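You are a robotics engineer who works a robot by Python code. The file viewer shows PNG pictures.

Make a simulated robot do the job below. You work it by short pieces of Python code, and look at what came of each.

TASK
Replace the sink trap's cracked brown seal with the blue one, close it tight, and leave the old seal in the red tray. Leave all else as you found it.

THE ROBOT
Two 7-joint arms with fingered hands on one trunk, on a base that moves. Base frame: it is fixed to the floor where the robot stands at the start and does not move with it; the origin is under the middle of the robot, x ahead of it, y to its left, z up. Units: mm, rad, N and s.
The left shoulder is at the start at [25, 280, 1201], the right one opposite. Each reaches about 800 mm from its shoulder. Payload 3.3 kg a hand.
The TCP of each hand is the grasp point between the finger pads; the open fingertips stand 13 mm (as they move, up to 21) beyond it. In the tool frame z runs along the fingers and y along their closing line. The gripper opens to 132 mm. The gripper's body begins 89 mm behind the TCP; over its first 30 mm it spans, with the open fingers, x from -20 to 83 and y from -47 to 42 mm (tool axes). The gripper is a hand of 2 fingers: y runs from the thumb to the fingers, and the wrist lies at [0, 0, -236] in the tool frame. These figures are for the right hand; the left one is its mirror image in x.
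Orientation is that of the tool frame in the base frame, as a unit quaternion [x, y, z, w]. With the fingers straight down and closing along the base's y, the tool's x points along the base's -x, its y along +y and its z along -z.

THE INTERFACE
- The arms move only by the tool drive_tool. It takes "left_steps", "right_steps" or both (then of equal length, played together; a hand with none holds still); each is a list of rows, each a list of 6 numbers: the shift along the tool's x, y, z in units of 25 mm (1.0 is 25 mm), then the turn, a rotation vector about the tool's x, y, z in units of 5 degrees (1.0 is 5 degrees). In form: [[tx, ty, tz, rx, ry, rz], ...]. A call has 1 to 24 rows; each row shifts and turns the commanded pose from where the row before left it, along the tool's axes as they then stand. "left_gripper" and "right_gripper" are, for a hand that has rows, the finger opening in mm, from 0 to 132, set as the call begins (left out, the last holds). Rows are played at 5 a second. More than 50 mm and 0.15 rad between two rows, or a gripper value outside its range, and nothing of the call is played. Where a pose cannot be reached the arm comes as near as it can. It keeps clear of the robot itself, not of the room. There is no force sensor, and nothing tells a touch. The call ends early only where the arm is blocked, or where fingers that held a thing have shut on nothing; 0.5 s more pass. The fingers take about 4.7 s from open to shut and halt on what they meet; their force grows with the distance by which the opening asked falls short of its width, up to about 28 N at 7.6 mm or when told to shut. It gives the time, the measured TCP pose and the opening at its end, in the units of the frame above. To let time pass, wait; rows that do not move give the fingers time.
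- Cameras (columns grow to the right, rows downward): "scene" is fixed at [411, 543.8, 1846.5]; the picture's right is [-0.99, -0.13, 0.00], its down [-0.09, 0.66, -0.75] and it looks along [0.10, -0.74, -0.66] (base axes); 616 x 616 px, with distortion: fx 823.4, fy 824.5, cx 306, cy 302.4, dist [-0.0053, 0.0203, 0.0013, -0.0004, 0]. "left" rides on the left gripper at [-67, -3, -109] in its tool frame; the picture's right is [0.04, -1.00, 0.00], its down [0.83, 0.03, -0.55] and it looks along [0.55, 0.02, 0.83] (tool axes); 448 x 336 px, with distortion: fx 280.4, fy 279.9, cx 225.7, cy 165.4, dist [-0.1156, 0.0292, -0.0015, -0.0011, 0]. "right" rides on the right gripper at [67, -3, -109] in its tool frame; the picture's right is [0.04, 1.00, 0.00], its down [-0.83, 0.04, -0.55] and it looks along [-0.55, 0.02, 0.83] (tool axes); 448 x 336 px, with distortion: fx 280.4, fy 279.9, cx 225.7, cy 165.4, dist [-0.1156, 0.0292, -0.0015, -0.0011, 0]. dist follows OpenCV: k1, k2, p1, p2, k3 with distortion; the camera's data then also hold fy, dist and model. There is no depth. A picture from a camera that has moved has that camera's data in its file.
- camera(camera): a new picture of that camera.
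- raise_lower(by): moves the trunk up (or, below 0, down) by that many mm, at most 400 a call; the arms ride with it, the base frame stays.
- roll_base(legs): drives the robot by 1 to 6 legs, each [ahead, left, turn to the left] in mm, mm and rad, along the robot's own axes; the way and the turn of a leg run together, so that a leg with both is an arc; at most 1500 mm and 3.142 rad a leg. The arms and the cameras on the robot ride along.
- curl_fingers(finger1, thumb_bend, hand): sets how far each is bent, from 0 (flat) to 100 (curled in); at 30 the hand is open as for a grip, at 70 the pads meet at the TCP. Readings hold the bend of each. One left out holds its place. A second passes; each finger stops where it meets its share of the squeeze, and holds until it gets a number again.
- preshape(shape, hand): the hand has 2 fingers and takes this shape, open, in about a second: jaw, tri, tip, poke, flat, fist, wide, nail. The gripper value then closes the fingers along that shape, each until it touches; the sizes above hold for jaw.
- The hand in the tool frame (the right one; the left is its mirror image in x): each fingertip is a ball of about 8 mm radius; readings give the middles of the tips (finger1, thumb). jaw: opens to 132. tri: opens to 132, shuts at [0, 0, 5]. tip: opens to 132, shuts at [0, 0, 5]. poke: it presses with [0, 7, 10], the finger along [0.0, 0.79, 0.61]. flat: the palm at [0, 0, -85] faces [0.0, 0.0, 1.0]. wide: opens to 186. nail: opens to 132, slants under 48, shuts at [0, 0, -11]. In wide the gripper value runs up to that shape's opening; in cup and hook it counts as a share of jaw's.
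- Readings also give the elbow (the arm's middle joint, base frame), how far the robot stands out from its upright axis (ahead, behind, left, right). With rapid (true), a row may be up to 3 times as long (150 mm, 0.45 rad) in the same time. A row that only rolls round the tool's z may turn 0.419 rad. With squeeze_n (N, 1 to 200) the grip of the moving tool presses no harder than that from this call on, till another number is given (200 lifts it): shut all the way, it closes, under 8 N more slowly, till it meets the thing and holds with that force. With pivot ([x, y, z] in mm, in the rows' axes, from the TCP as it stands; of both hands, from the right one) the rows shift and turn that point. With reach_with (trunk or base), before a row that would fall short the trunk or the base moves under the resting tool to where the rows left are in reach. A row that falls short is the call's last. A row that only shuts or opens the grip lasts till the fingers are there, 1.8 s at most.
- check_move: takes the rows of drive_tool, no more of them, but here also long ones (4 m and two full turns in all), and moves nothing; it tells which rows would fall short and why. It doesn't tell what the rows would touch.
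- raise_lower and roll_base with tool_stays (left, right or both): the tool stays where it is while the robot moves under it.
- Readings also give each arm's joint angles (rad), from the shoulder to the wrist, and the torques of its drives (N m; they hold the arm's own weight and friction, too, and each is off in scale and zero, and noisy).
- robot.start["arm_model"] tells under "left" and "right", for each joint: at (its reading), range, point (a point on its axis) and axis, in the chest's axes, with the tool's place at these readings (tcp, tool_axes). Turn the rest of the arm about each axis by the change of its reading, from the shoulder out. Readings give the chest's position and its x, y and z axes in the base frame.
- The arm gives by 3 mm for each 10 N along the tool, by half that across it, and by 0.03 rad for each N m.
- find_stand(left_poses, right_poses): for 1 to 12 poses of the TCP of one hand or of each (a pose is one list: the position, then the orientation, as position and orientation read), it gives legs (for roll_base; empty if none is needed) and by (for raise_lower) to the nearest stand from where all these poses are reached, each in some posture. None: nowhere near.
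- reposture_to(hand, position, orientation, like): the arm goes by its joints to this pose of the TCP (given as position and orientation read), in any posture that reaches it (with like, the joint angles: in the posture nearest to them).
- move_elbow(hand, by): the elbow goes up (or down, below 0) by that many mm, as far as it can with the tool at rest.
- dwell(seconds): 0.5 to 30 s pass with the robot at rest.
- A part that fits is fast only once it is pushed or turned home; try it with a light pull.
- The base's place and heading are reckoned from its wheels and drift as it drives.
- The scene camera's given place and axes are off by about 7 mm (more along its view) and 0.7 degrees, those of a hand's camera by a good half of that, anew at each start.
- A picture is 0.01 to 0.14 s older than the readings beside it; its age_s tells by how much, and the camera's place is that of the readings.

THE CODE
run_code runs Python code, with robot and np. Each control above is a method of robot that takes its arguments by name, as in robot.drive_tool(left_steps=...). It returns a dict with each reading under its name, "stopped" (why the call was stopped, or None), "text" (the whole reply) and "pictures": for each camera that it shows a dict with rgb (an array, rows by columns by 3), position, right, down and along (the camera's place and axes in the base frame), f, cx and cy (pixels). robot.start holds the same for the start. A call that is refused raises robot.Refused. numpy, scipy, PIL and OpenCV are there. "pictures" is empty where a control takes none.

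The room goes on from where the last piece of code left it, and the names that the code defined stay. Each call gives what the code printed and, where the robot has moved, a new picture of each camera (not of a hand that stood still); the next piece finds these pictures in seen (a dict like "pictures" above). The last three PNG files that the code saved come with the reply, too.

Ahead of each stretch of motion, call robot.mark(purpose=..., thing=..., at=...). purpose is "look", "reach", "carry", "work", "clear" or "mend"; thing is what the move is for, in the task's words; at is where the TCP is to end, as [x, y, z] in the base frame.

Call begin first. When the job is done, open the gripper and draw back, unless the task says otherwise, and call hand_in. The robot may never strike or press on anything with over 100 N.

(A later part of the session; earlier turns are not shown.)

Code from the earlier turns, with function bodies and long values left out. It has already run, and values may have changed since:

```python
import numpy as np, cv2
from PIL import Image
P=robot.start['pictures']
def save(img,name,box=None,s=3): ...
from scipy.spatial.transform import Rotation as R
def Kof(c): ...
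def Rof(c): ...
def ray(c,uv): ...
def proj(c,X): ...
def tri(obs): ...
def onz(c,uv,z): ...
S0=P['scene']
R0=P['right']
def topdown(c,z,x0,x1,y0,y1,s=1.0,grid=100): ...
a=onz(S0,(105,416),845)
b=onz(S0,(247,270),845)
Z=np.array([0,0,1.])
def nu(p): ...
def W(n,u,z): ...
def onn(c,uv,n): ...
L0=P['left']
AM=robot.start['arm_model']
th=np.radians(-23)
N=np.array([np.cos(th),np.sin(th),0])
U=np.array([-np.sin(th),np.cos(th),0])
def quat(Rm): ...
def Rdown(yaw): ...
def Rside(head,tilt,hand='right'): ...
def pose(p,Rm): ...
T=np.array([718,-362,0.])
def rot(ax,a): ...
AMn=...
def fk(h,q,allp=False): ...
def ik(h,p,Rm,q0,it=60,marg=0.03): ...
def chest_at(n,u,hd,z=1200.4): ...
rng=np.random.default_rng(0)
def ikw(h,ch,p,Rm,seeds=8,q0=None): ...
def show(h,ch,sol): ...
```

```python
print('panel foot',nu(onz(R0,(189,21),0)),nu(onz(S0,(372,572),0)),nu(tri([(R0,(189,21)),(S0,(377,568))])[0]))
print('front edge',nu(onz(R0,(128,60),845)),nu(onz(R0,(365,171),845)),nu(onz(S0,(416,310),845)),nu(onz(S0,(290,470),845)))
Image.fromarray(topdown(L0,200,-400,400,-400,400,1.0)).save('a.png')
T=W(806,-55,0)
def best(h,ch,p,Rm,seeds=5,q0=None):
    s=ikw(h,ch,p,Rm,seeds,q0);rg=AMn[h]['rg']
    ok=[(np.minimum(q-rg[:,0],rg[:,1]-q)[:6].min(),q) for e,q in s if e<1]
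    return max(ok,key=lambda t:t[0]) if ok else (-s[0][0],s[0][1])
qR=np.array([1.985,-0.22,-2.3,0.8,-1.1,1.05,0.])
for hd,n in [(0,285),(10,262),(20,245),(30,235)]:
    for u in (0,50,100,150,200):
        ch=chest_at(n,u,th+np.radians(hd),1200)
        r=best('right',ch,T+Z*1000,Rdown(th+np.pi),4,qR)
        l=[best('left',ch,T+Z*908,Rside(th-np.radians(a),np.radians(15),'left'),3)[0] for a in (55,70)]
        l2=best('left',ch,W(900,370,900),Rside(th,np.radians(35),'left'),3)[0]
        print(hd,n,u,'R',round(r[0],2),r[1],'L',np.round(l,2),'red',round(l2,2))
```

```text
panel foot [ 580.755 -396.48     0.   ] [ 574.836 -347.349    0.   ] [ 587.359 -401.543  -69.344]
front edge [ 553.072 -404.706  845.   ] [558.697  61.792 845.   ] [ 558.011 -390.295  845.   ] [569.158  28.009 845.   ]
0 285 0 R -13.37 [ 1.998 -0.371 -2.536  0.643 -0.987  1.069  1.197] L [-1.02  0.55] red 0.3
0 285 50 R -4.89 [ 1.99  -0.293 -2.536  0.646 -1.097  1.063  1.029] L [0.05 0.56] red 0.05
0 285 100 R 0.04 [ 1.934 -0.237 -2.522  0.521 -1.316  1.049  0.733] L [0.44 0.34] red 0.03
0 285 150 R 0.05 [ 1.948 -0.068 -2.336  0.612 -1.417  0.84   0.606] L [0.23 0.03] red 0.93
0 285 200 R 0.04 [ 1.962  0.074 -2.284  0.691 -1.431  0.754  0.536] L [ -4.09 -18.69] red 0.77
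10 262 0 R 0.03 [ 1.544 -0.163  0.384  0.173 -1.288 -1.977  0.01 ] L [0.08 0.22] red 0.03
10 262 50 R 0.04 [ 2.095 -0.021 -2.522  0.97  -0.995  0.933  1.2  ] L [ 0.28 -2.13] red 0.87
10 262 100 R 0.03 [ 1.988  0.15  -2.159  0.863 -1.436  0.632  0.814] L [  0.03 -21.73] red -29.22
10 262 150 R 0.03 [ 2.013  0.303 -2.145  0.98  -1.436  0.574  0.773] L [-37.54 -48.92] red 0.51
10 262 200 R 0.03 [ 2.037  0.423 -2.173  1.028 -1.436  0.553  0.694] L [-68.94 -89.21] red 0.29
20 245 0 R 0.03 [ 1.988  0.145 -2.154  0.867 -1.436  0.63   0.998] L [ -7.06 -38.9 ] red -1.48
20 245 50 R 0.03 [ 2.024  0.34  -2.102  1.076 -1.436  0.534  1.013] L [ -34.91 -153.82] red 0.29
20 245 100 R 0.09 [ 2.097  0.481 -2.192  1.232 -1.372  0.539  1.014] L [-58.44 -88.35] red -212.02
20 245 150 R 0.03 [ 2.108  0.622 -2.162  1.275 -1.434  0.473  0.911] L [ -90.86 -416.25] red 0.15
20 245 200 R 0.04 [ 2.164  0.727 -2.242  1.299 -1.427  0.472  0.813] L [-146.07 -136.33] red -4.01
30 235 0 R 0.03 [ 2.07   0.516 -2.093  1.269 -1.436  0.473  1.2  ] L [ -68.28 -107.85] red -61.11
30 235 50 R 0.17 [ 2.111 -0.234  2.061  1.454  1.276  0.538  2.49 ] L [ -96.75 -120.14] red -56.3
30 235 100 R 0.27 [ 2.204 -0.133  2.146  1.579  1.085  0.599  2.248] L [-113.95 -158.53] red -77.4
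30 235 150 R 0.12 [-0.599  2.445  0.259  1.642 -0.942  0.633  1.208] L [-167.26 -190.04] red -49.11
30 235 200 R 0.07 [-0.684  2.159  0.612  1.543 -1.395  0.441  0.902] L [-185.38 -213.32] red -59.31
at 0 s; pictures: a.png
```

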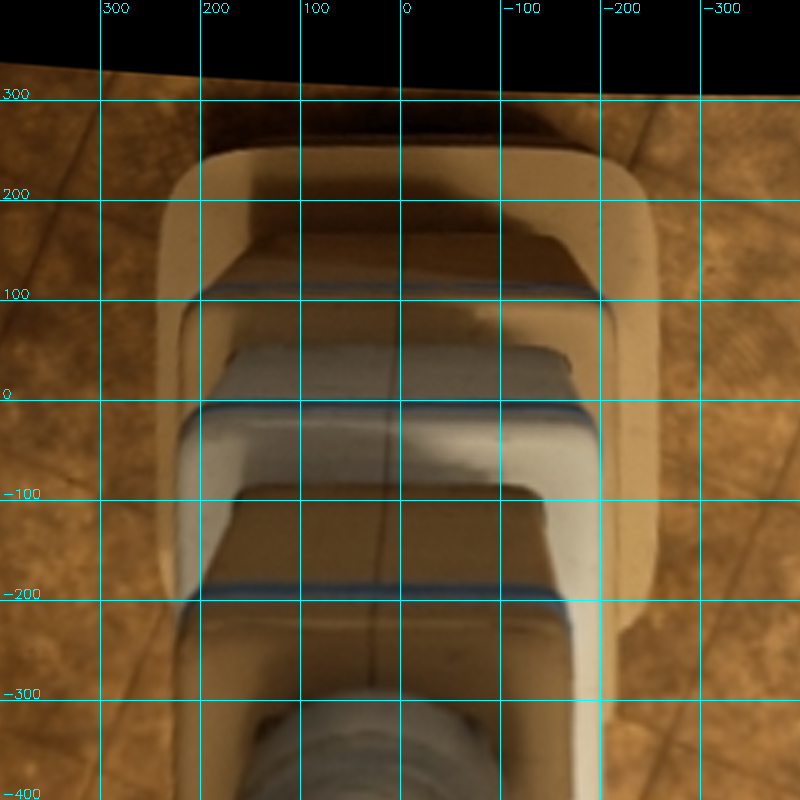

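```python
def ikm(h,ch,p,Rm,q0,n=25):
    # IK, then slide along the self-motion to the best joint margin
    c,Rc=ch;pl=Rc.T@(p-c);Rl=Rc.T@Rm;rg=AMn[h]['rg']
    q,e=ik(h,pl,Rl,q0)
    if e>1: return -e,q
    def mg(q):
        m=np.minimum(q-rg[:,0],rg[:,1]-q);m[3]=min(q[3]-0.3,m[3]);return m[:6].min()
    bq=q
    for sg in (1,-1):
        q=bq;prev=None
        for i in range(n):
            pos,Ro,pts,ax=fk(h,q,True);J=np.vstack([np.cross(ax,pos-pts).T,200*ax.T]);v=np.linalg.svd(J)[2][-1]
            v=v*np.sign(v[2])*sg if prev is None else v*np.sign(v@prev);prev=v
            q2,e=ik(h,pl,Rl,q+0.12*v,it=8)
            if e>1 or mg(q2)<mg(q)-0.005: break
            q=q2
        if mg(q)>mg(bq): bq=q
    return mg(bq),bq
qRd=np.array([0.9,-0.1,0,1.0,0,-1.8,0.])
print(fk('right',qRd)); print(fk('left',qRd))
import time;t0=time.time()
qLs=np.array([0.7,0.0,-0.5,1.0,0,0,1.5])
for hd,n in [(0,280),(8,262)]:
  for z in (1260,1300,1340):
    for u in ((100,140,180) if hd==0 else (20,60,100)):
        ch=chest_at(n,u,th+np.radians(hd),z)
        r=[ikm('right',ch,T+Z*zz,Rdown(th+np.pi),qRd) for zz in (960,1000,1100)]
        l=[best('left',ch,T+Z*908,Rside(th-np.radians(a),np.radians(t),'left'),2,qLs)[0] for a,t in ((55,15),(55,25),(70,25))]
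        print(hd,n,u,z,'R',np.round([v[0] for v in r],2),r[1][1],'L',np.round(l,2))
print(time.time()-t0)
```

```text
(array([ 547.94 , -215.981, -329.097]), array([[-0.078,  0.992,  0.1  ],
       [ 0.995,  0.072,  0.068],
       [ 0.06 ,  0.105, -0.993]]))
(array([ 548.215,  219.627, -330.055]), array([[ 0.078,  0.992,  0.1  ],
       [ 0.995, -0.071, -0.072],
       [-0.064,  0.105, -0.992]]))
0 280 100 1260 R [ 0.14  0.03 -0.23] [ 1.339 -0.182  0.36   0.385 -1.304 -1.977 -0.208] L [0.18 0.16 0.13]
0 280 140 1260 R [-6.09 -0.01 -7.64] [ 1.374 -0.242 -0.464  0.289  1.436 -1.977 -2.656] L [ 0.04  0.1  -2.43]
0 280 180 1260 R [-10.51  -3.99 -12.49] [ 1.386 -0.17  -0.443  0.265  1.436 -1.977 -2.74 ] L [-15.34 -12.11 -27.45]
0 280 100 1300 R [ 0.25  0.14 -0.14] [ 1.248 -0.158  0.201  0.44  -1.232 -1.826 -0.27 ] L [ 0.11  0.12 -2.77]
0 280 140 1300 R [ 0.23 -6.09 -0.22] [ 0.961 -0.137 -0.098  1.033  0.    -1.977 -1.403] L [-10.02  -2.04 -26.56]
0 280 180 1300 R [  0.18 -10.51  -3.26] [ 0.957 -0.073 -0.052  1.042  0.    -1.977 -1.482] L [-33.65 -28.32 -43.16]
0 280 100 1340 R [ 0.27  0.25 -0.01] [ 1.125 -0.151  0.09   0.555 -1.047 -1.74  -0.436] L [-18.61  -1.58 -26.99]
0 280 140 1340 R [ 0.33  0.23 -1.07] [ 1.14  -0.076  0.156  0.526 -1.21  -1.754 -0.368] L [-31.02 -22.   -56.17]
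0 280 180 1340 R [ 0.33  0.18 -4.33] [ 1.114 -0.025  0.264  0.577 -1.259 -1.826 -0.424] L [ -55.65  -47.42 -100.04]
8 262 20 1260 R [ 0.15  0.07 -0.2 ] [ 1.352 -0.178  0.3    0.366 -1.258 -1.92  -0.093] L [ 0.2   0.19 -2.23]
8 262 60 1260 R [-8.07 -2.12 -9.82] [ 1.377 -0.256 -0.464  0.278  1.436 -1.977 -2.507] L [  0.05   0.06 -17.58]
8 262 100 1260 R [-17.56  -9.36 -27.1 ] [ 1.4   -0.19  -0.44   0.227  1.436 -1.977 -2.596] L [-10.94  -7.22 -38.58]
8 262 20 1300 R [ 0.24  0.15 -0.11] [ 1.242 -0.168  0.18   0.455 -1.168 -1.816 -0.18 ] L [ -1.12   0.11 -23.5 ]
8 262 60 1300 R [ 0.23 -8.07 -0.24] [ 0.956 -0.146 -0.105  1.037  0.    -1.977 -1.251] L [-18.79  -4.33 -39.51]
8 262 100 1300 R [  0.04 -17.56 -10.97] [ 0.938 -0.083 -0.061  1.063  0.    -1.977 -1.329] L [-42.5  -23.46 -44.78]
8 262 20 1340 R [0.25 0.24 0.03] [ 1.129 -0.158  0.066  0.549 -0.989 -1.724 -0.336] L [-27.67 -14.84 -42.29]
8 262 60 1340 R [ 0.32  0.23 -2.59] [ 1.13  -0.092  0.178  0.543 -1.237 -1.78  -0.199] L [-48.58 -36.69 -55.85]
8 262 100 1340 R [ 0.28  0.04 -8.71] [ 0.881 -0.126  0.189  1.059 -0.61  -1.967 -0.889] L [-52.63 -43.77 -81.32]
1.7735316753387451
at 0 s; pictures: none, as the robot has not moved
```

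```python
def spare(h,ch,p,Rm,q0,d=None,s0=-120):
    d=N if d is None else d
    c,Rc=ch;q=np.array(q0);last=None;lq=q
    for s in range(s0,121,4):
        q2,e=ik(h,Rc.T@(p+d*s-c),Rc.T@Rm,q,it=80 if last is None else 25)
        if e<1.0: last=s;q=q2; lq=q2 if s<=0 else lq
        elif last is not None: break
    return last,lq
qRu=np.array([2.0,-0.05,-2.4,0.9,-1.2,0.9,0.6])
qRi=np.array([2.0,-0.05,2.4,0.9,1.2,0.9,2.4])
for hd,n in [(0,283),(8,262)]:
  for z in (1160,1220,1280,1320):
    for u in ((60,100,140) if hd==0 else (-10,30,70)):
        ch=chest_at(n,u,th+np.radians(hd),z)
        r=[[spare('right',ch,T+Z*zz,Rdown(th+np.pi),q)[0] for zz in (960,1000,1080)] for q in (qRd,qRu)]
        l=[spare('left',ch,T+Z*908,Rside(th-np.radians(a),np.radians(t),'left'),qLs,s0=-60)[0] for a,t in ((58,15),(58,25),(70,20))]
        print(hd,n,u,z,'Rdown',r[0],'Rup',r[1],'L',l)
```

```text
0 283 60 1160 Rdown [40, 36, 20] Rup [-8, -20, -52] L [116, 100, 84]
0 283 100 1160 Rdown [52, 48, 32] Rup [0, -12, -44] L [96, 84, 68]
0 283 140 1160 Rdown [60, 56, 40] Rup [8, -4, -40] L [72, 68, 44]
0 283 60 1220 Rdown [44, 44, 36] Rup [0, -4, -24] L [88, 92, 60]
0 283 100 1220 Rdown [52, 52, 44] Rup [8, 4, -16] L [68, 72, 40]
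0 283 140 1220 Rdown [60, 60, 52] Rup [16, 12, -12] L [40, 44, 20]
0 283 60 1280 Rdown [36, 40, 40] Rup [0, 0, -8] L [48, 60, 24]
0 283 100 1280 Rdown [48, 52, 52] Rup [8, 8, 0] L [28, 40, 4]
0 283 140 1280 Rdown [56, 60, 60] Rup [16, 16, 8] L [0, 12, -20]
0 283 60 1320 Rdown [28, 36, 44] Rup [-8, 0, -4] L [16, 36, -4]
0 283 100 1320 Rdown [40, 48, 52] Rup [4, 8, 8] L [-8, 12, -24]
0 283 140 1320 Rdown [48, 56, 60] Rup [12, 16, 12] L [-40, -20, -52]
8 262 -10 1160 Rdown [36, 32, 12] Rup [-16, -28, -64] L [76, 80, 44]
8 262 30 1160 Rdown [52, 48, 28] Rup [-4, -12, -52] L [64, 64, 32]
8 262 70 1160 Rdown [64, 60, 44] Rup [8, -4, -40] L [48, 48, 16]
8 262 -10 1220 Rdown [36, 36, 28] Rup [-8, -12, -36] L [52, 60, 20]
8 262 30 1220 Rdown [52, 52, 44] Rup [8, 0, -20] L [40, 44, 8]
8 262 70 1220 Rdown [64, 64, 56] Rup [20, 12, -8] L [20, 24, -8]
8 262 -10 1280 Rdown [28, 36, 36] Rup [-12, -8, -16] L [16, 28, -12]
8 262 30 1280 Rdown [44, 52, 52] Rup [8, 8, -4] L [0, 16, -24]
8 262 70 1280 Rdown [60, 64, 64] Rup [20, 20, 8] L [-16, -4, -40]
8 262 -10 1320 Rdown [20, 28, 36] Rup [-16, -12, -12] L [-16, 4, -40]
8 262 30 1320 Rdown [36, 44, 52] Rup [4, 8, 4] L [-28, -12, -52]
8 262 70 1320 Rdown [52, 60, 64] Rup [16, 20, 16] L [-48, -32, None]
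at 0 s; pictures: none, as the robot has not moved
```

```python
def planeview(c,o,ex,ey,x0,x1,y0,y1,s=4,grid=20):
    xs=np.arange(x0,x1,1/s);ys=np.arange(y0,y1,1/s);X,Y=np.meshgrid(xs,ys)
    Pw=(np.array(o)+X[...,None]*np.array(ex)+Y[...,None]*np.array(ey)).reshape(-1,3)
    Yc=(Pw-np.array(c['position']))@Rof(c)
    uv=proj(c,Pw).astype(np.float32);uv[(Yc[:,2]<5)|(np.hypot(Yc[:,0],Yc[:,1])>1.4*Yc[:,2])]=-10
    uv=uv.reshape(X.shape+(2,));im=cv2.remap(c['rgb'],uv[...,0],uv[...,1],cv2.INTER_CUBIC).copy();ov=im.copy()
    if grid:
        for x in np.arange(np.ceil(x0/grid)*grid,x1,grid):
            q=int((x-x0)*s);cv2.line(ov,(q,0),(q,im.shape[0]),(0,255,255),1)
        for y in np.arange(np.ceil(y0/grid)*grid,y1,grid):
            r=int((y-y0)*s);cv2.line(ov,(0,r),(im.shape[1],r),(0,255,255),1)
        im=cv2.addWeighted(im,0.65,ov,0.35,0)
        for x in np.arange(np.ceil(x0/grid)*grid,x1,grid): cv2.putText(im,str(int(x)),(int((x-x0)*s)+2,12),0,0.4,(0,255,255),1)
        for y in np.arange(np.ceil(y0/grid)*grid,y1,grid): cv2.putText(im,str(int(y)),(2,int((y-y0)*s)-2),0,0.4,(0,255,255),1)
    return im
Image.fromarray(planeview(S0,robot.start['left_position'],[1,0,0],[0,0,-1],-80,150,-300,40,3)).save('a.png')
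def band(ch,zz):
    c,Rc=ch;ok=[]
    for s in range(-80,81,5):
        e=min(ik('right',Rc.T@(T+Z*zz+N*s-c),Rc.T@Rdown(th+np.pi),q)[1] for q in (qRd,np.array([1.25,-0.16,0.2,0.44,-1.2,-1.83,-0.27])))
        e0=ik('right',Rc.T@(T+Z*zz+N*s-c),Rc.T@Rdown(th+np.pi),qRd)
        ok.append('#' if (e0[1]<1 and abs(e0[0][4])<0.9) else '+' if e<1 else '.')
    return ''.join(ok[:16])+'|'+''.join(ok[16:])
for n,u,z in [(272,55,1260),(272,55,1285),(272,55,1310),(260,45,1285)]:
    ch=chest_at(n,u,th,z);print(n,u,z,[spare('left',ch,T+Z*908,Rside(th-np.radians(a),np.radians(t),'left'),qLs,s0=-60)[0] for a,t in ((58,15),(65,15),(65,18))])
    for zz in (910,960,1000,1040,1080,1110): print('  ',zz,band(ch,zz),ikm('right',ch,T+Z*zz,Rdown(th+np.pi),qRd))
    show('left',ch,ikw('left',ch,T+Z*908,Rside(th-np.radians(62),np.radians(15),'left'),6,qLs))
```

```text
272 55 1260 [56, 36, 40]
   910 ....############|####............. (np.float64(0.16713261708432645), array([ 1.124, -0.234, -0.071,  0.518, -0.589, -1.642, -0.742]))
   960 .........+++####|######........... (np.float64(0.15742423344640097), array([ 1.227, -0.244,  0.057,  0.49 , -0.826, -1.76 , -0.546]))
   1000 ..........+++++#|#######.......... (np.float64(0.1236518677302319), array([ 1.33 , -0.253,  0.158,  0.424, -0.941, -1.839, -0.444]))
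   1040 ..........++++++|+######.......... (np.float64(0.06673688347382023), array([ 1.41 , -0.271,  0.256,  0.408, -0.955, -1.94 , -0.431]))
   1080 ...........+++++|+#####........... (np.float64(0.025007749111031596), array([ 1.523, -0.269,  0.306,  0.325, -0.928, -1.977, -0.438]))
   1110 ............++++|######........... (np.float64(-0.04914372253018412), array([ 1.616, -0.262,  0.313,  0.251, -0.866, -1.977, -0.479]))
   [ 1.093  0.032 -1.985  0.87   0.35   0.137  2.965] elbow [ 550.  319. 1109.] j5 [659. 202. 989.]
   [ 0.685 -0.089 -0.627  0.811 -0.566  0.031  1.751] elbow [ 495.  293. 1046.] j5 [666. 206. 990.]
272 55 1285 [36, 20, 24]
   910 ################|###.............. (np.float64(0.16624502897801402), array([ 1.104, -0.232, -0.127,  0.466, -0.476, -1.558, -0.83 ]))
   960 ........########|#####............ (np.float64(0.16779836534216155), array([ 1.186, -0.234, -0.012,  0.485, -0.748, -1.688, -0.607]))
   1000 ..........+++###|######........... (np.float64(0.15409615865732446), array([ 1.271, -0.245,  0.094,  0.454, -0.887, -1.783, -0.492]))
   1040 ..........++++++|#######.......... (np.float64(0.11650986564410348), array([ 1.35 , -0.264,  0.202,  0.438, -0.942, -1.891, -0.446]))
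   1080 ..........++++++|+######.......... (np.float64(0.032015235175054446), array([ 1.473, -0.26 ,  0.267,  0.332, -0.972, -1.93 , -0.404]))
   1110 ...........+++++|+#####........... (np.float64(0.010478980063927168), array([ 1.54 , -0.267,  0.308,  0.31 , -0.922, -1.977, -0.441]))
   [ 0.728 -0.128 -0.661  0.614 -0.542  0.164  1.7  ] elbow [ 503.  281. 1081.] j5 [667. 203. 998.]
272 55 1310 [16, 0, 4]
   910 ################|##............... (np.float64(0.13565864471997435), array([ 1.067, -0.264, -0.161,  0.436, -0.145, -1.497, -1.119]))
   960 ....############|####............. (np.float64(0.16713261708432645), array([ 1.124, -0.234, -0.071,  0.518, -0.589, -1.642, -0.742]))
   1000 .........+######|######........... (np.float64(0.16344005992691896), array([ 1.223, -0.235,  0.025,  0.463, -0.818, -1.716, -0.547]))
   1040 ..........++++##|#######.......... (np.float64(0.14293014716232083), array([ 1.283, -0.258,  0.141,  0.482, -0.892, -1.843, -0.494]))
   1080 ..........++++++|#######.......... (np.float64(0.09781719491568963), array([ 1.396, -0.264,  0.231,  0.399, -0.964, -1.909, -0.422]))
   1110 ..........++++++|+######.......... (np.float64(0.030000000000000027), array([ 1.454, -0.276,  0.291,  0.391, -0.94 , -1.977, -0.439]))
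   [ 0.895 -0.147 -1.793  0.408  0.289  0.43   2.802] elbow [ 513.  265. 1122.] j5 [646. 186. 995.]
   [ 0.825 -0.371  1.272  0.087 -0.392 -0.657 -0.176] elbow [ 508.  255. 1120.] j5 [636. 172. 991.]
   [ 0.857 -0.228 -0.877  0.228 -0.427  0.465  1.799] elbow [ 518.  248. 1136.] j5 [ 667.  190. 1016.]
260 45 1285 [28, 12, 16]
   910 ################|................. (np.float64(-1.9524711059361737), array([ 1.23 , -0.314, -0.116,  0.202, -0.001, -1.418, -1.237]))
   960 ....+###########|##............... (np.float64(0.12664921747817526), array([ 1.21 , -0.275, -0.082,  0.434, -0.352, -1.638, -0.934]))
   1000 .......+++######|###.............. (np.float64(0.12901130583602233), array([ 1.283, -0.272, -0.001,  0.436, -0.539, -1.727, -0.777]))
   1040 .......++++++###|####............. (np.float64(0.1196708490513535), array([ 1.358, -0.282,  0.077,  0.431, -0.609, -1.814, -0.719]))
   1080 .......+++++++##|####............. (np.float64(0.10512619536170903), array([ 1.43 , -0.296,  0.133,  0.434, -0.584, -1.896, -0.74 ]))
   1110 ........++++++##|###.............. (np.float64(0.08036429153912006), array([ 1.506, -0.301,  0.158,  0.395, -0.544, -1.927, -0.769]))
   [ 1.035 -0.141 -2.378  0.425  0.623  0.211 -2.886] elbow [ 519.  265. 1116.] j5 [654. 200. 984.]
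   [ 0.796 -0.136 -0.678  0.491 -0.558  0.241  1.7  ] elbow [ 503.  268. 1095.] j5 [ 667.  200. 1003.]
at 0 s; pictures: a.png
```

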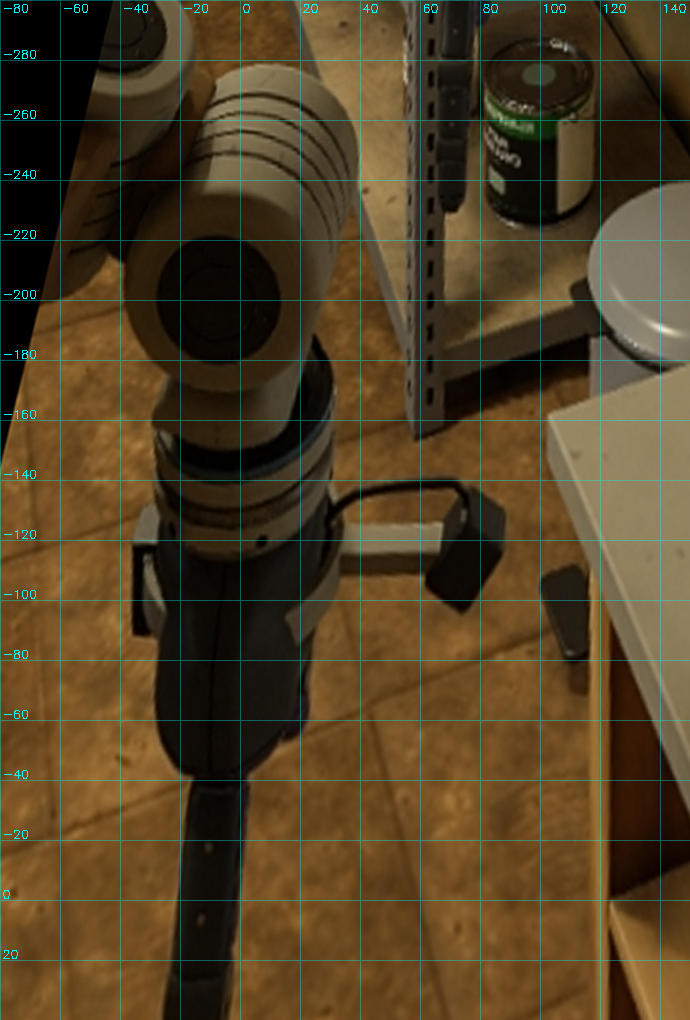

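```python
st=robot.start
ch0=(np.array(st['chest position'])+Z*85,np.array(st['chest axes']).T)
def simpath(h,ch,qa,qb,n=11):
    for s in np.linspace(0,1,n):
        q=np.array(qa)*(1-s)+np.array(qb)*s;p,Ro,pts,ax=fk(h,q,True)
        print(round(s,2),(ch[0]+ch[1]@p).round(),'z',(ch[1]@Ro[:,2]).round(2),'elbow',(ch[0]+ch[1]@pts[3]).round(),'wrist',(ch[0]+ch[1]@pts[5]).round())
for p,t in [([570,-150,1130],80),([590,-330,1130],80)]:
    m,q=ikm('right',ch0,np.array(p,float),Rside(0,np.radians(t)),qRd);print(m,q)
    simpath('right',ch0,st['right_joint angles'],q)
for p,hd_,t in [([480,200,1130],0,20),([500,120,1130],-15,20),([500,100,1100],-20,20)]:
    print(p);s=ikw('left',ch0,np.array(p,float),Rside(np.radians(hd_),np.radians(t),'left'),6,qLs);show('left',ch0,s)
    m,q=ikm('left',ch0,np.array(p,float),Rside(np.radians(hd_),np.radians(t),'left'),qLs);print(m,q)
simpath('left',ch0,st['left_joint angles'],q)
```

```text
0.07190216509635872 [ 1.525 -0.297 -0.408  0.413  1.116 -1.935  0.867]
0.0 [ 314. -439. 1259.] z [ 0. -0. -1.] elbow [  97. -433. 1525.] wrist [ 314. -439. 1495.]
0.1 [ 399. -518. 1286.] z [ 0.47  0.06 -0.88] elbow [  56. -498. 1479.] wrist [ 287. -531. 1494.]
0.2 [ 462. -613. 1327.] z [ 0.82 -0.   -0.57] elbow [  35. -544. 1411.] wrist [ 268. -612. 1462.]
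0.3 [ 492. -717. 1348.] z [ 0.95 -0.2  -0.23] elbow [  40. -568. 1334.] wrist [ 267. -669. 1403.]
0.4 [ 502. -806. 1320.] z [ 0.88 -0.47 -0.05] elbow [  72. -568. 1261.] wrist [ 294. -694. 1333.]
0.5 [ 517. -844. 1244.] z [ 0.71 -0.69 -0.1 ] elbow [ 125. -543. 1205.] wrist [ 349. -680. 1267.]
0.6 [ 551. -807. 1150.] z [ 0.55 -0.77 -0.32] elbow [ 190. -496. 1175.] wrist [ 421. -625. 1225.]
0.7 [ 595. -695. 1078.] z [ 0.43 -0.68 -0.59] elbow [ 251. -430. 1174.] wrist [ 493. -533. 1218.]
0.8 [ 626. -528. 1054.] z [ 0.34 -0.48 -0.81] elbow [ 296. -352. 1200.] wrist [ 545. -415. 1246.]
0.9 [ 621. -337. 1078.] z [ 0.26 -0.23 -0.94] elbow [ 315. -267. 1243.] wrist [ 560. -282. 1300.]
1.0 [ 570. -150. 1130.] z [ 0.17  0.   -0.98] elbow [ 303. -184. 1293.] wrist [ 529. -150. 1363.]
0.10939459738165724 [ 1.52   0.04  -0.272  0.441  0.999 -1.898  0.627]
0.0 [ 314. -439. 1259.] z [ 0. -0. -1.] elbow [  97. -433. 1525.] wrist [ 314. -439. 1495.]
0.1 [ 398. -514. 1296.] z [ 0.47  0.03 -0.88] elbow [  56. -491. 1487.] wrist [ 287. -522. 1504.]
0.2 [ 457. -606. 1353.] z [ 0.82 -0.04 -0.57] elbow [  32. -535. 1429.] wrist [ 263. -597. 1488.]
0.3 [ 477. -714. 1398.] z [ 0.95 -0.23 -0.21] elbow [  30. -562. 1362.] wrist [ 252. -659. 1448.]
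0.4 [ 468. -818. 1395.] z [ 0.86 -0.5   0.01] elbow [  53. -571. 1296.] wrist [ 263. -699. 1392.]
0.5 [ 458. -886. 1335.] z [ 0.67 -0.74  0.01] elbow [  96. -561. 1242.] wrist [ 300. -710. 1334.]
0.6 [ 470. -891. 1239.] z [ 0.47 -0.86 -0.21] elbow [ 153. -532. 1208.] wrist [ 358. -688. 1288.]
0.7 [ 509. -821. 1146.] z [ 0.34 -0.79 -0.5 ] elbow [ 214. -486. 1197.] wrist [ 427. -634. 1265.]
0.8 [ 557. -688. 1092.] z [ 0.27 -0.58 -0.77] elbow [ 268. -427. 1211.] wrist [ 492. -551. 1273.]
0.9 [ 590. -516. 1089.] z [ 0.23 -0.29 -0.93] elbow [ 305. -358. 1245.] wrist [ 537. -446. 1309.]
1.0 [ 590. -330. 1130.] z [ 0.17 -0.   -0.98] elbow [ 319. -284. 1291.] wrist [ 549. -330. 1363.]
[480, 200, 1130]
   short 6.002070932692987
-6.002070932694053 [ 0.281 -0.371 -0.47   2.389  1.436 -0.977  0.135]
[500, 120, 1130]
   [ 2.263  0.018 -2.488  2.259 -0.774 -1.118 -1.291] elbow [ 143.  352. 1449.] j5 [ 188.  256. 1279.]
   [ 2.083  0.247 -2.231  2.253 -0.959 -1.151 -1.485] elbow [ 137.  417. 1405.] j5 [ 189.  269. 1281.]
   [ 0.726  0.516 -1.044  2.267  0.419 -1.345  2.145] elbow [  35.  452. 1092.] j5 [ 154.  307. 1162.]
   [ 0.729  0.423 -1.143  2.253  0.97  -1.338  1.631] elbow [  50.  430. 1083.] j5 [ 154.  274. 1152.]
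0.26663308355615056 [ 0.729  0.381 -1.157  2.247  1.135 -1.334  1.461]
[500, 100, 1100]
   [ 0.838  0.62  -1.188  2.207  0.119 -1.188  2.564] elbow [  32.  479. 1120.] j5 [ 159.  329. 1156.]
   [ 0.247  0.057 -0.488  2.206  0.145 -1.167  1.622] elbow [  -5.  306. 1007.] j5 [ 151.  277. 1129.]
   [ 1.229  0.686 -1.604  2.207  0.069 -1.193  2.972] elbow [  60.  507. 1198.] j5 [ 168.  339. 1179.]
0.30682504728504467 [ 0.19  -0.076 -0.405  2.206  0.151 -1.163  1.45 ]
0.0 [ 281.  -25. 1261.] z [ 0. -0. -1.] elbow [ 164.  165. 1517.] wrist [ 281.  -25. 1498.]
0.1 [ 270.  -72. 1203.] z [-0.09 -0.12 -0.99] elbow [ 215.  171. 1481.] wrist [ 291.  -45. 1436.]
0.2 [ 235. -135. 1172.] z [-0.21 -0.32 -0.92] elbow [ 257.  177. 1434.] wrist [ 284.  -59. 1390.]
0.3 [ 192. -198. 1184.] z [-0.34 -0.57 -0.75] elbow [ 287.  184. 1377.] wrist [ 271.  -64. 1361.]
0.4 [ 168. -247. 1238.] z [-0.4  -0.8  -0.46] elbow [ 303.  191. 1315.] wrist [ 262.  -59. 1346.]
0.5 [ 188. -265. 1314.] z [-0.31 -0.94 -0.1 ] elbow [ 305.  199. 1250.] wrist [ 262.  -42. 1338.]
0.6 [ 257. -245. 1375.] z [-0.07 -0.98  0.2 ] elbow [ 291.  208. 1185.] wrist [ 273.  -14. 1327.]
0.7 [ 357. -188. 1388.] z [ 0.29 -0.89  0.34] elbow [ 262.  217. 1125.] wrist [ 289.   23. 1308.]
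0.8 [ 453. -102. 1338.] z [ 0.63 -0.72  0.27] elbow [ 219.  227. 1072.] wrist [ 303.   70. 1275.]
0.9 [ 508.   -0. 1232.] z [ 0.86 -0.52  0.01] elbow [ 164.  237. 1031.] wrist [ 306.  121. 1230.]
1.0 [ 500.  100. 1100.] z [ 0.88 -0.32 -0.34] elbow [ 100.  247. 1005.] wrist [ 291.  176. 1181.]
at 0 s; pictures: none, as the robot has not moved
```

```python
def fl(v): return [float(x) for x in v]
def rep(r,hs=('left','right')):
    global st; st=r
    print('t',r['clock'],'stopped',r['stopped'],'base',r['robot x, y, heading'],'chest',r['chest position'])
    for h in hs:
        Rm=R.from_quat(r[h+'_orientation']).as_matrix()
        print(h,'nu',nu(np.array(r[h+'_position'])).round(1),'z',nu(Rm[:,2]),'x',nu(Rm[:,0]),'w',r[h+'_grip_width'],'q',r[h+'_joint angles'],'tq',r[h+'_joint torques'],'elb',nu(np.array(r[h+'_elbow'])).round())
pL=np.array([560,150,1080.]);RL=Rside(np.radians(-10),np.radians(20),'left')
m,qL=ikm('left',ch0,pL,RL,qLs);print(m,qL)
robot.mark(purpose='reach',thing='sink trap',at=fl(pL))
r=robot.raise_lower(by=85);rep(r)
try:
    r=robot.reposture_to(hand='left',position=fl(pL),orientation=fl(quat(RL)),like=fl(qL));rep(r)
except robot.Refused as e: print('refused',e)
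```

```text
0.5152302137088498 [ 1.198  0.68  -1.578  1.998  0.118 -1.152  2.972]
t 1.6 stopped None base [-1.7, -0.3, 0.003] chest [4.5, -2.7, 1285.7]
left nu [ 272.6   84.4 1259.3] z [-0.002  0.004 -1.   ] x [-0.921 -0.391  0.   ] w 131.8 q [2.742, -0.274, -1.974, 1.367, -0.939, 1.232, -1.312] tq [7.41, 8.81, 1.89, -4.68, 0.01, 0.11, -0.06] elb [  62.  216. 1528.]
right nu [ 463.6 -281.6 1255.4] z [-0.001  0.002 -1.   ] x [-0.92  -0.393 -0.   ] w 132.2 q [-0.185, 2.559, 0.332, 1.641, -1.459, 0.956, 0.407] tq [7.19, 7.0, 3.94, -3.06, -0.13, 0.22, -0.06] elb [ 256. -361. 1524.]
t 5.7 stopped None base [-1.7, -0.3, 0.003] chest [6.1, -0.8, 1284.6]
left nu [ 457.6  358.9 1079. ] z [ 0.915  0.211 -0.345] x [-0.335 -0.081 -0.939] w 131.8 q [0.984, 0.656, -1.333, 1.99, 0.143, -1.138, 2.754] tq [10.77, 1.32, 5.98, 2.77, 1.23, 0.31, -0.01] elb [  42.  490. 1149.]
right nu [ 463.3 -283.3 1256.6] z [ 0.  0. -1.] x [-0.921 -0.391  0.   ] w 132.2 q [-0.182, 2.56, 0.326, 1.637, -1.464, 0.96, 0.396] tq [7.32, 5.93, 4.16, -2.67, -0.03, 0.04, 0.0] elb [ 255. -362. 1526.]
at 6 s; pictures: scene, right, left
```

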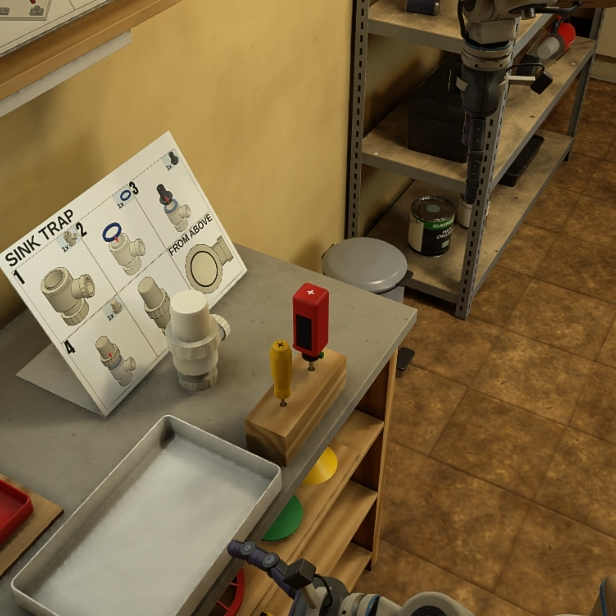

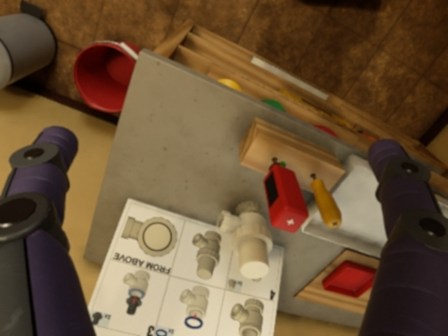

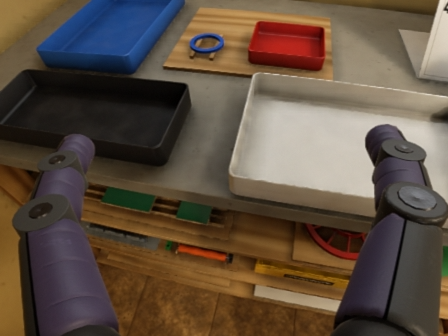

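```python
L1=seen['left'];R1=seen['right'];S1=seen['scene']
save(L1['rgb'],'a.png',(150,0,350,100),6)
save(R1['rgb'],'b.png',(90,180,400,336),4)
save(L1['rgb'],'c.png',None,3)
print('board fr',[ (nu(x),e) for x,e in [tri([(L1,(333,80)),(S1,(63,511))])]])
print('board br',[ (nu(x),e) for x,e in [tri([(L1,(331,19)),(R1,(294.5,296.5)),(R0,(300,321))])]])
print('card base',[ (nu(x),e) for x,e in [tri([(L1,(398,29)),(S1,(16,374))])]])
print('card bl',[ (nu(x),e) for x,e in [tri([(L1,(418,77)),(S1,(105,416))])]])
print('traptop',[ (nu(x),e) for x,e in [tri([(R1,(255,270)),(S1,(188.75,301.6)),(R0,(259,311))])]])
print('seal',nu(onz(L1,(207,42),872)),nu(onz(L1,(190,43),872)),nu(onz(L1,(224,42),872)))
for uv in [(256,21),(325,27),(326,59),(248,51)]: print('red',nu(onz(L1,uv,880)))
```

```text
board fr [(array([783.698, 263.338, 891.381]), [8.5, 8.5])]
board br [(array([1059.211,  245.384,  869.46 ]), [0.1, 1.7, 1.7])]
card base [(array([1042.151,  101.889,  870.747]), [6.0, 6.0])]
card bl [(array([852.728, 100.886, 877.552]), [5.5, 5.5])]
traptop [(array([ 802.814,  -55.237, 1021.348]), [4.3, 9.1, 5.3])]
seal [901.74  501.686 872.   ] [892.891 535.958 872.   ] [907.043 466.709 872.   ]
red [992.826 412.844 880.   ]
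red [995.116 262.621 880.   ]
red [869.478 262.588 880.   ]
red [868.275 410.412 880.   ]
at 6 s; pictures: a.png, b.png, c.png
```

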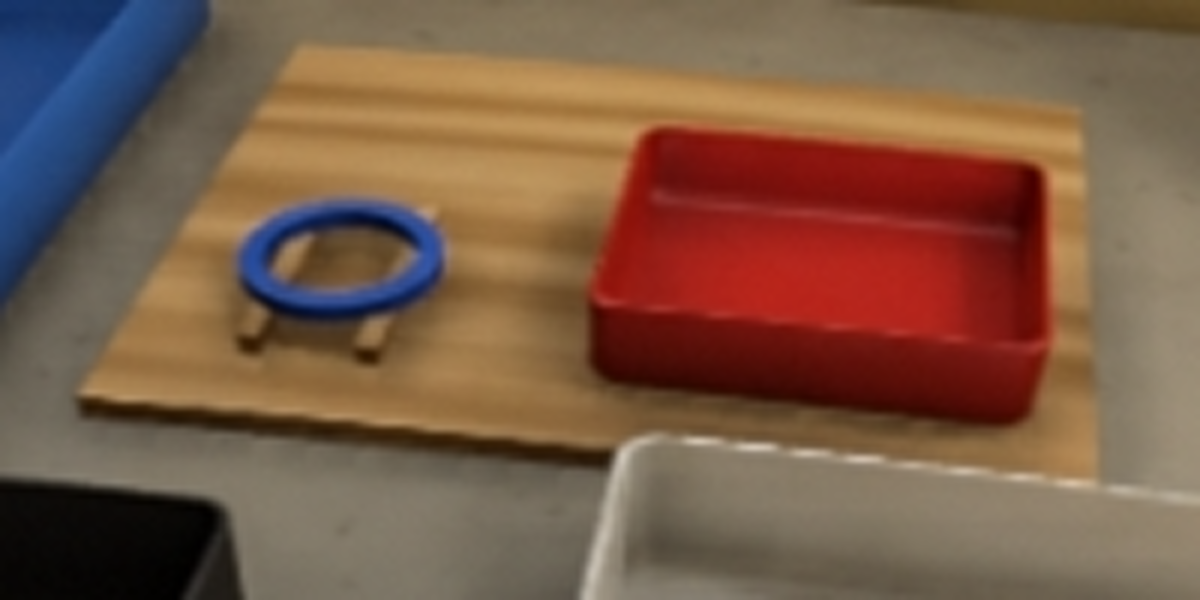

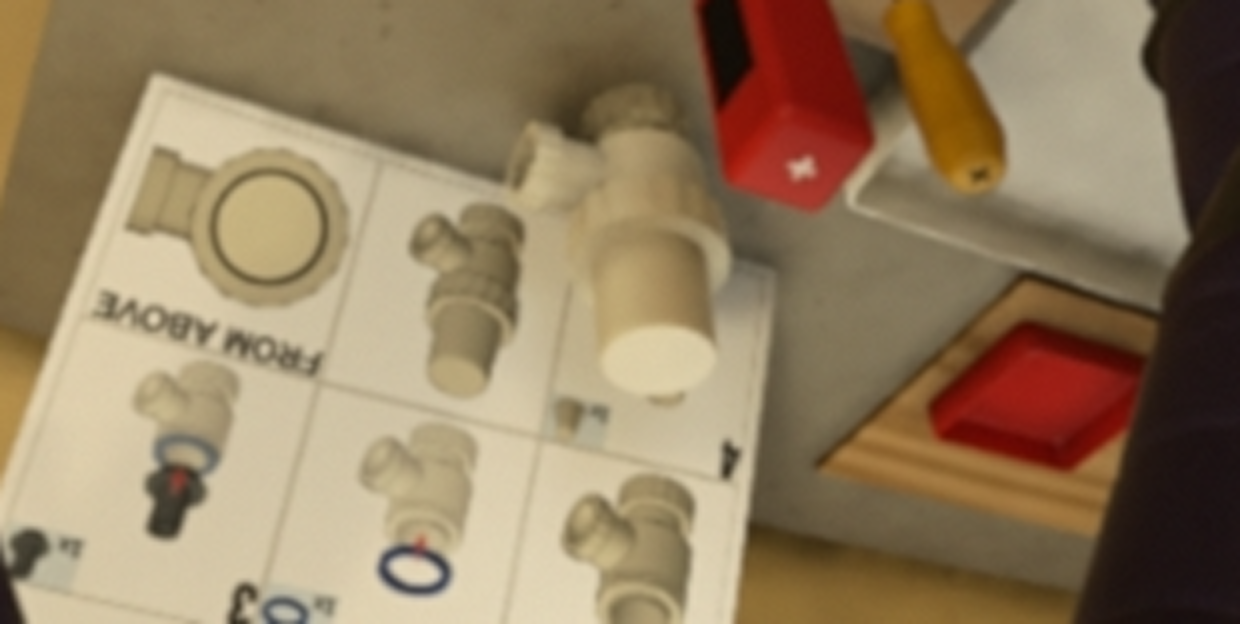

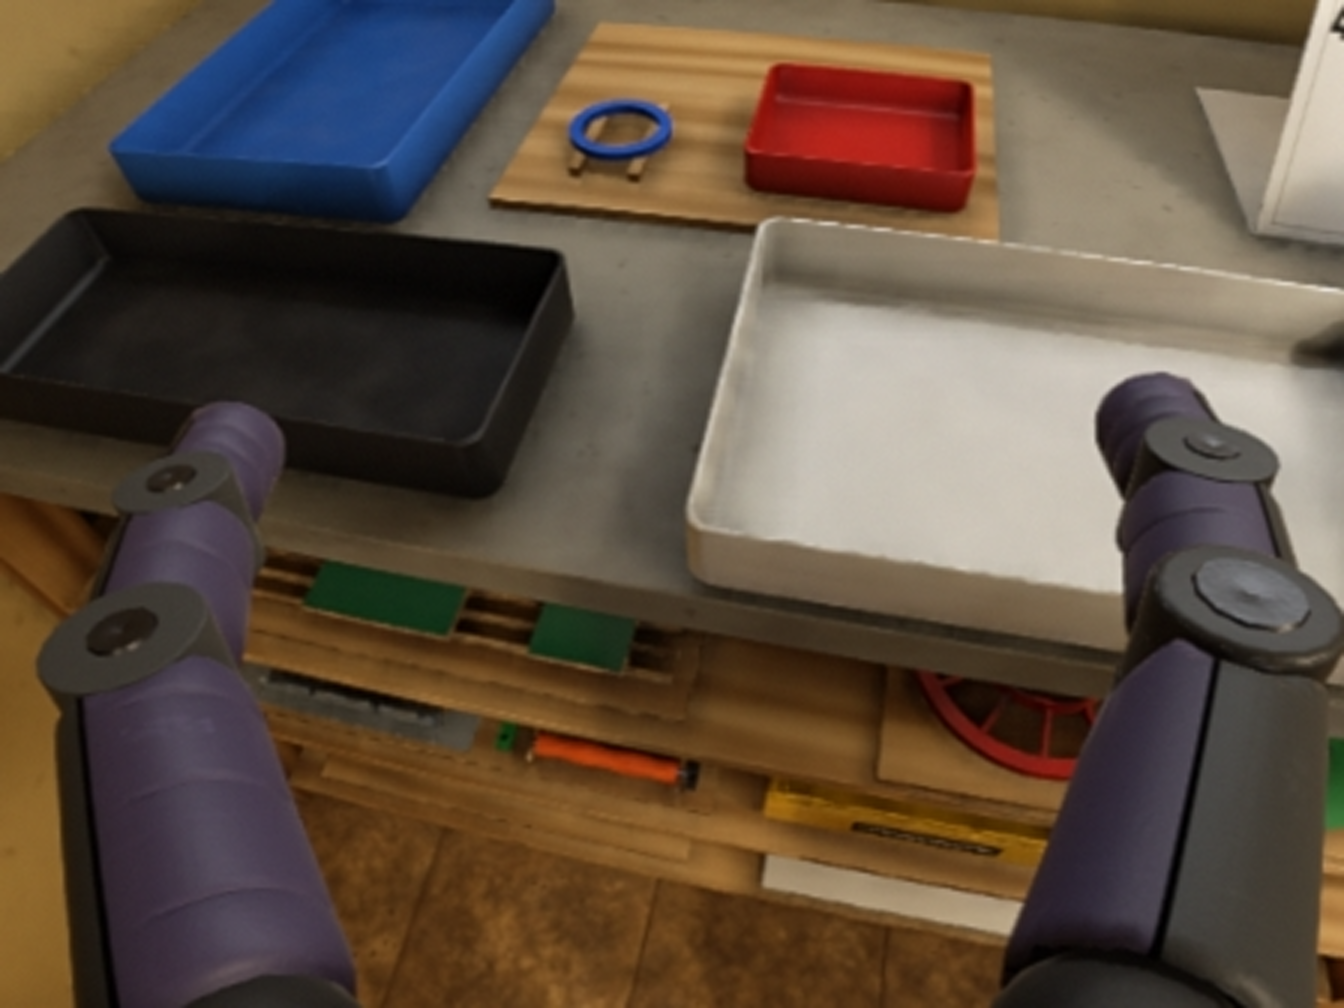

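```python
def montage(items,name,r=10,s=10,cols=6):
    tiles=[]
    for lab,c,uv in items:
        M=np.array([[s,0,-(uv[0]-r)*s],[0,s,-(uv[1]-r)*s]],float)
        t=cv2.warpAffine(c['rgb'],M,(2*r*s,2*r*s),flags=cv2.INTER_CUBIC).copy();m=r*s
        for a,b in [((m-25,m),(m-8,m)),((m+8,m),(m+25,m)),((m,m-25),(m,m-8)),((m,m+8),(m,m+25))]: cv2.line(t,a,b,(0,255,255),1)
        cv2.putText(t,lab,(2,12),0,0.45,(0,255,0),1);t[:,-1]=0;t[-1]=0;tiles.append(t)
    while len(tiles)%cols: tiles.append(np.zeros_like(tiles[0]))
    Image.fromarray(np.vstack([np.hstack(tiles[i:i+cols]) for i in range(0,len(tiles),cols)])).save(name)
IM={'S0':S0,'S1':S1,'R0':R0,'R1':R1,'L1':L1}
OBS={'cardbl':{'S1':(105,416),'L1':(418.5,77.5)},'cardbase':{'S1':(15,374),'L1':(398,29)},'cardbr':{'S1':(247,270),'R0':(117.5,224),'R1':(128.5,198)},
'boardbr':{'L1':(330,18),'R0':(300,321),'R1':(294.5,296.5)},'boardfr':{'S1':(63,511),'R1':(345.5,249)},'corner':{'S1':(416.5,310),'R0':(125,62.5),'R1':(140,52)},
'plus':{'S1':(311,292),'R0':(304.5,275.3),'R1':(290.2,221.7)},'ycross':{'S1':(280,344.5),'R0':(354.5,269),'R1':(334.8,223.3)},
'top':{'S1':(188.3,301.2),'R0':(258.7,310.8),'R1':(254.2,269.6)},'circ':{'S1':(203.5,268.5),'R0':(149.8,266.8),'R1':(157.2,236.2)},
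'ring':{'S1':(111.5,231.8),'R1':(193.5,322)},'hole1':{'S1':(311.3,368.5),'R0':(283,188)},'hole2':{'S1':(283,403.5),'R0':(326,204.5),'R1':(312.5,175.5)}}
montage([(k+' '+i,IM[i],uv) for k,o in OBS.items() for i,uv in o.items()],'a.png')
save(S1['rgb'],'b.png',(215,526,375,616),7)
```

```text
at 6 s; pictures: a.png, b.png
```

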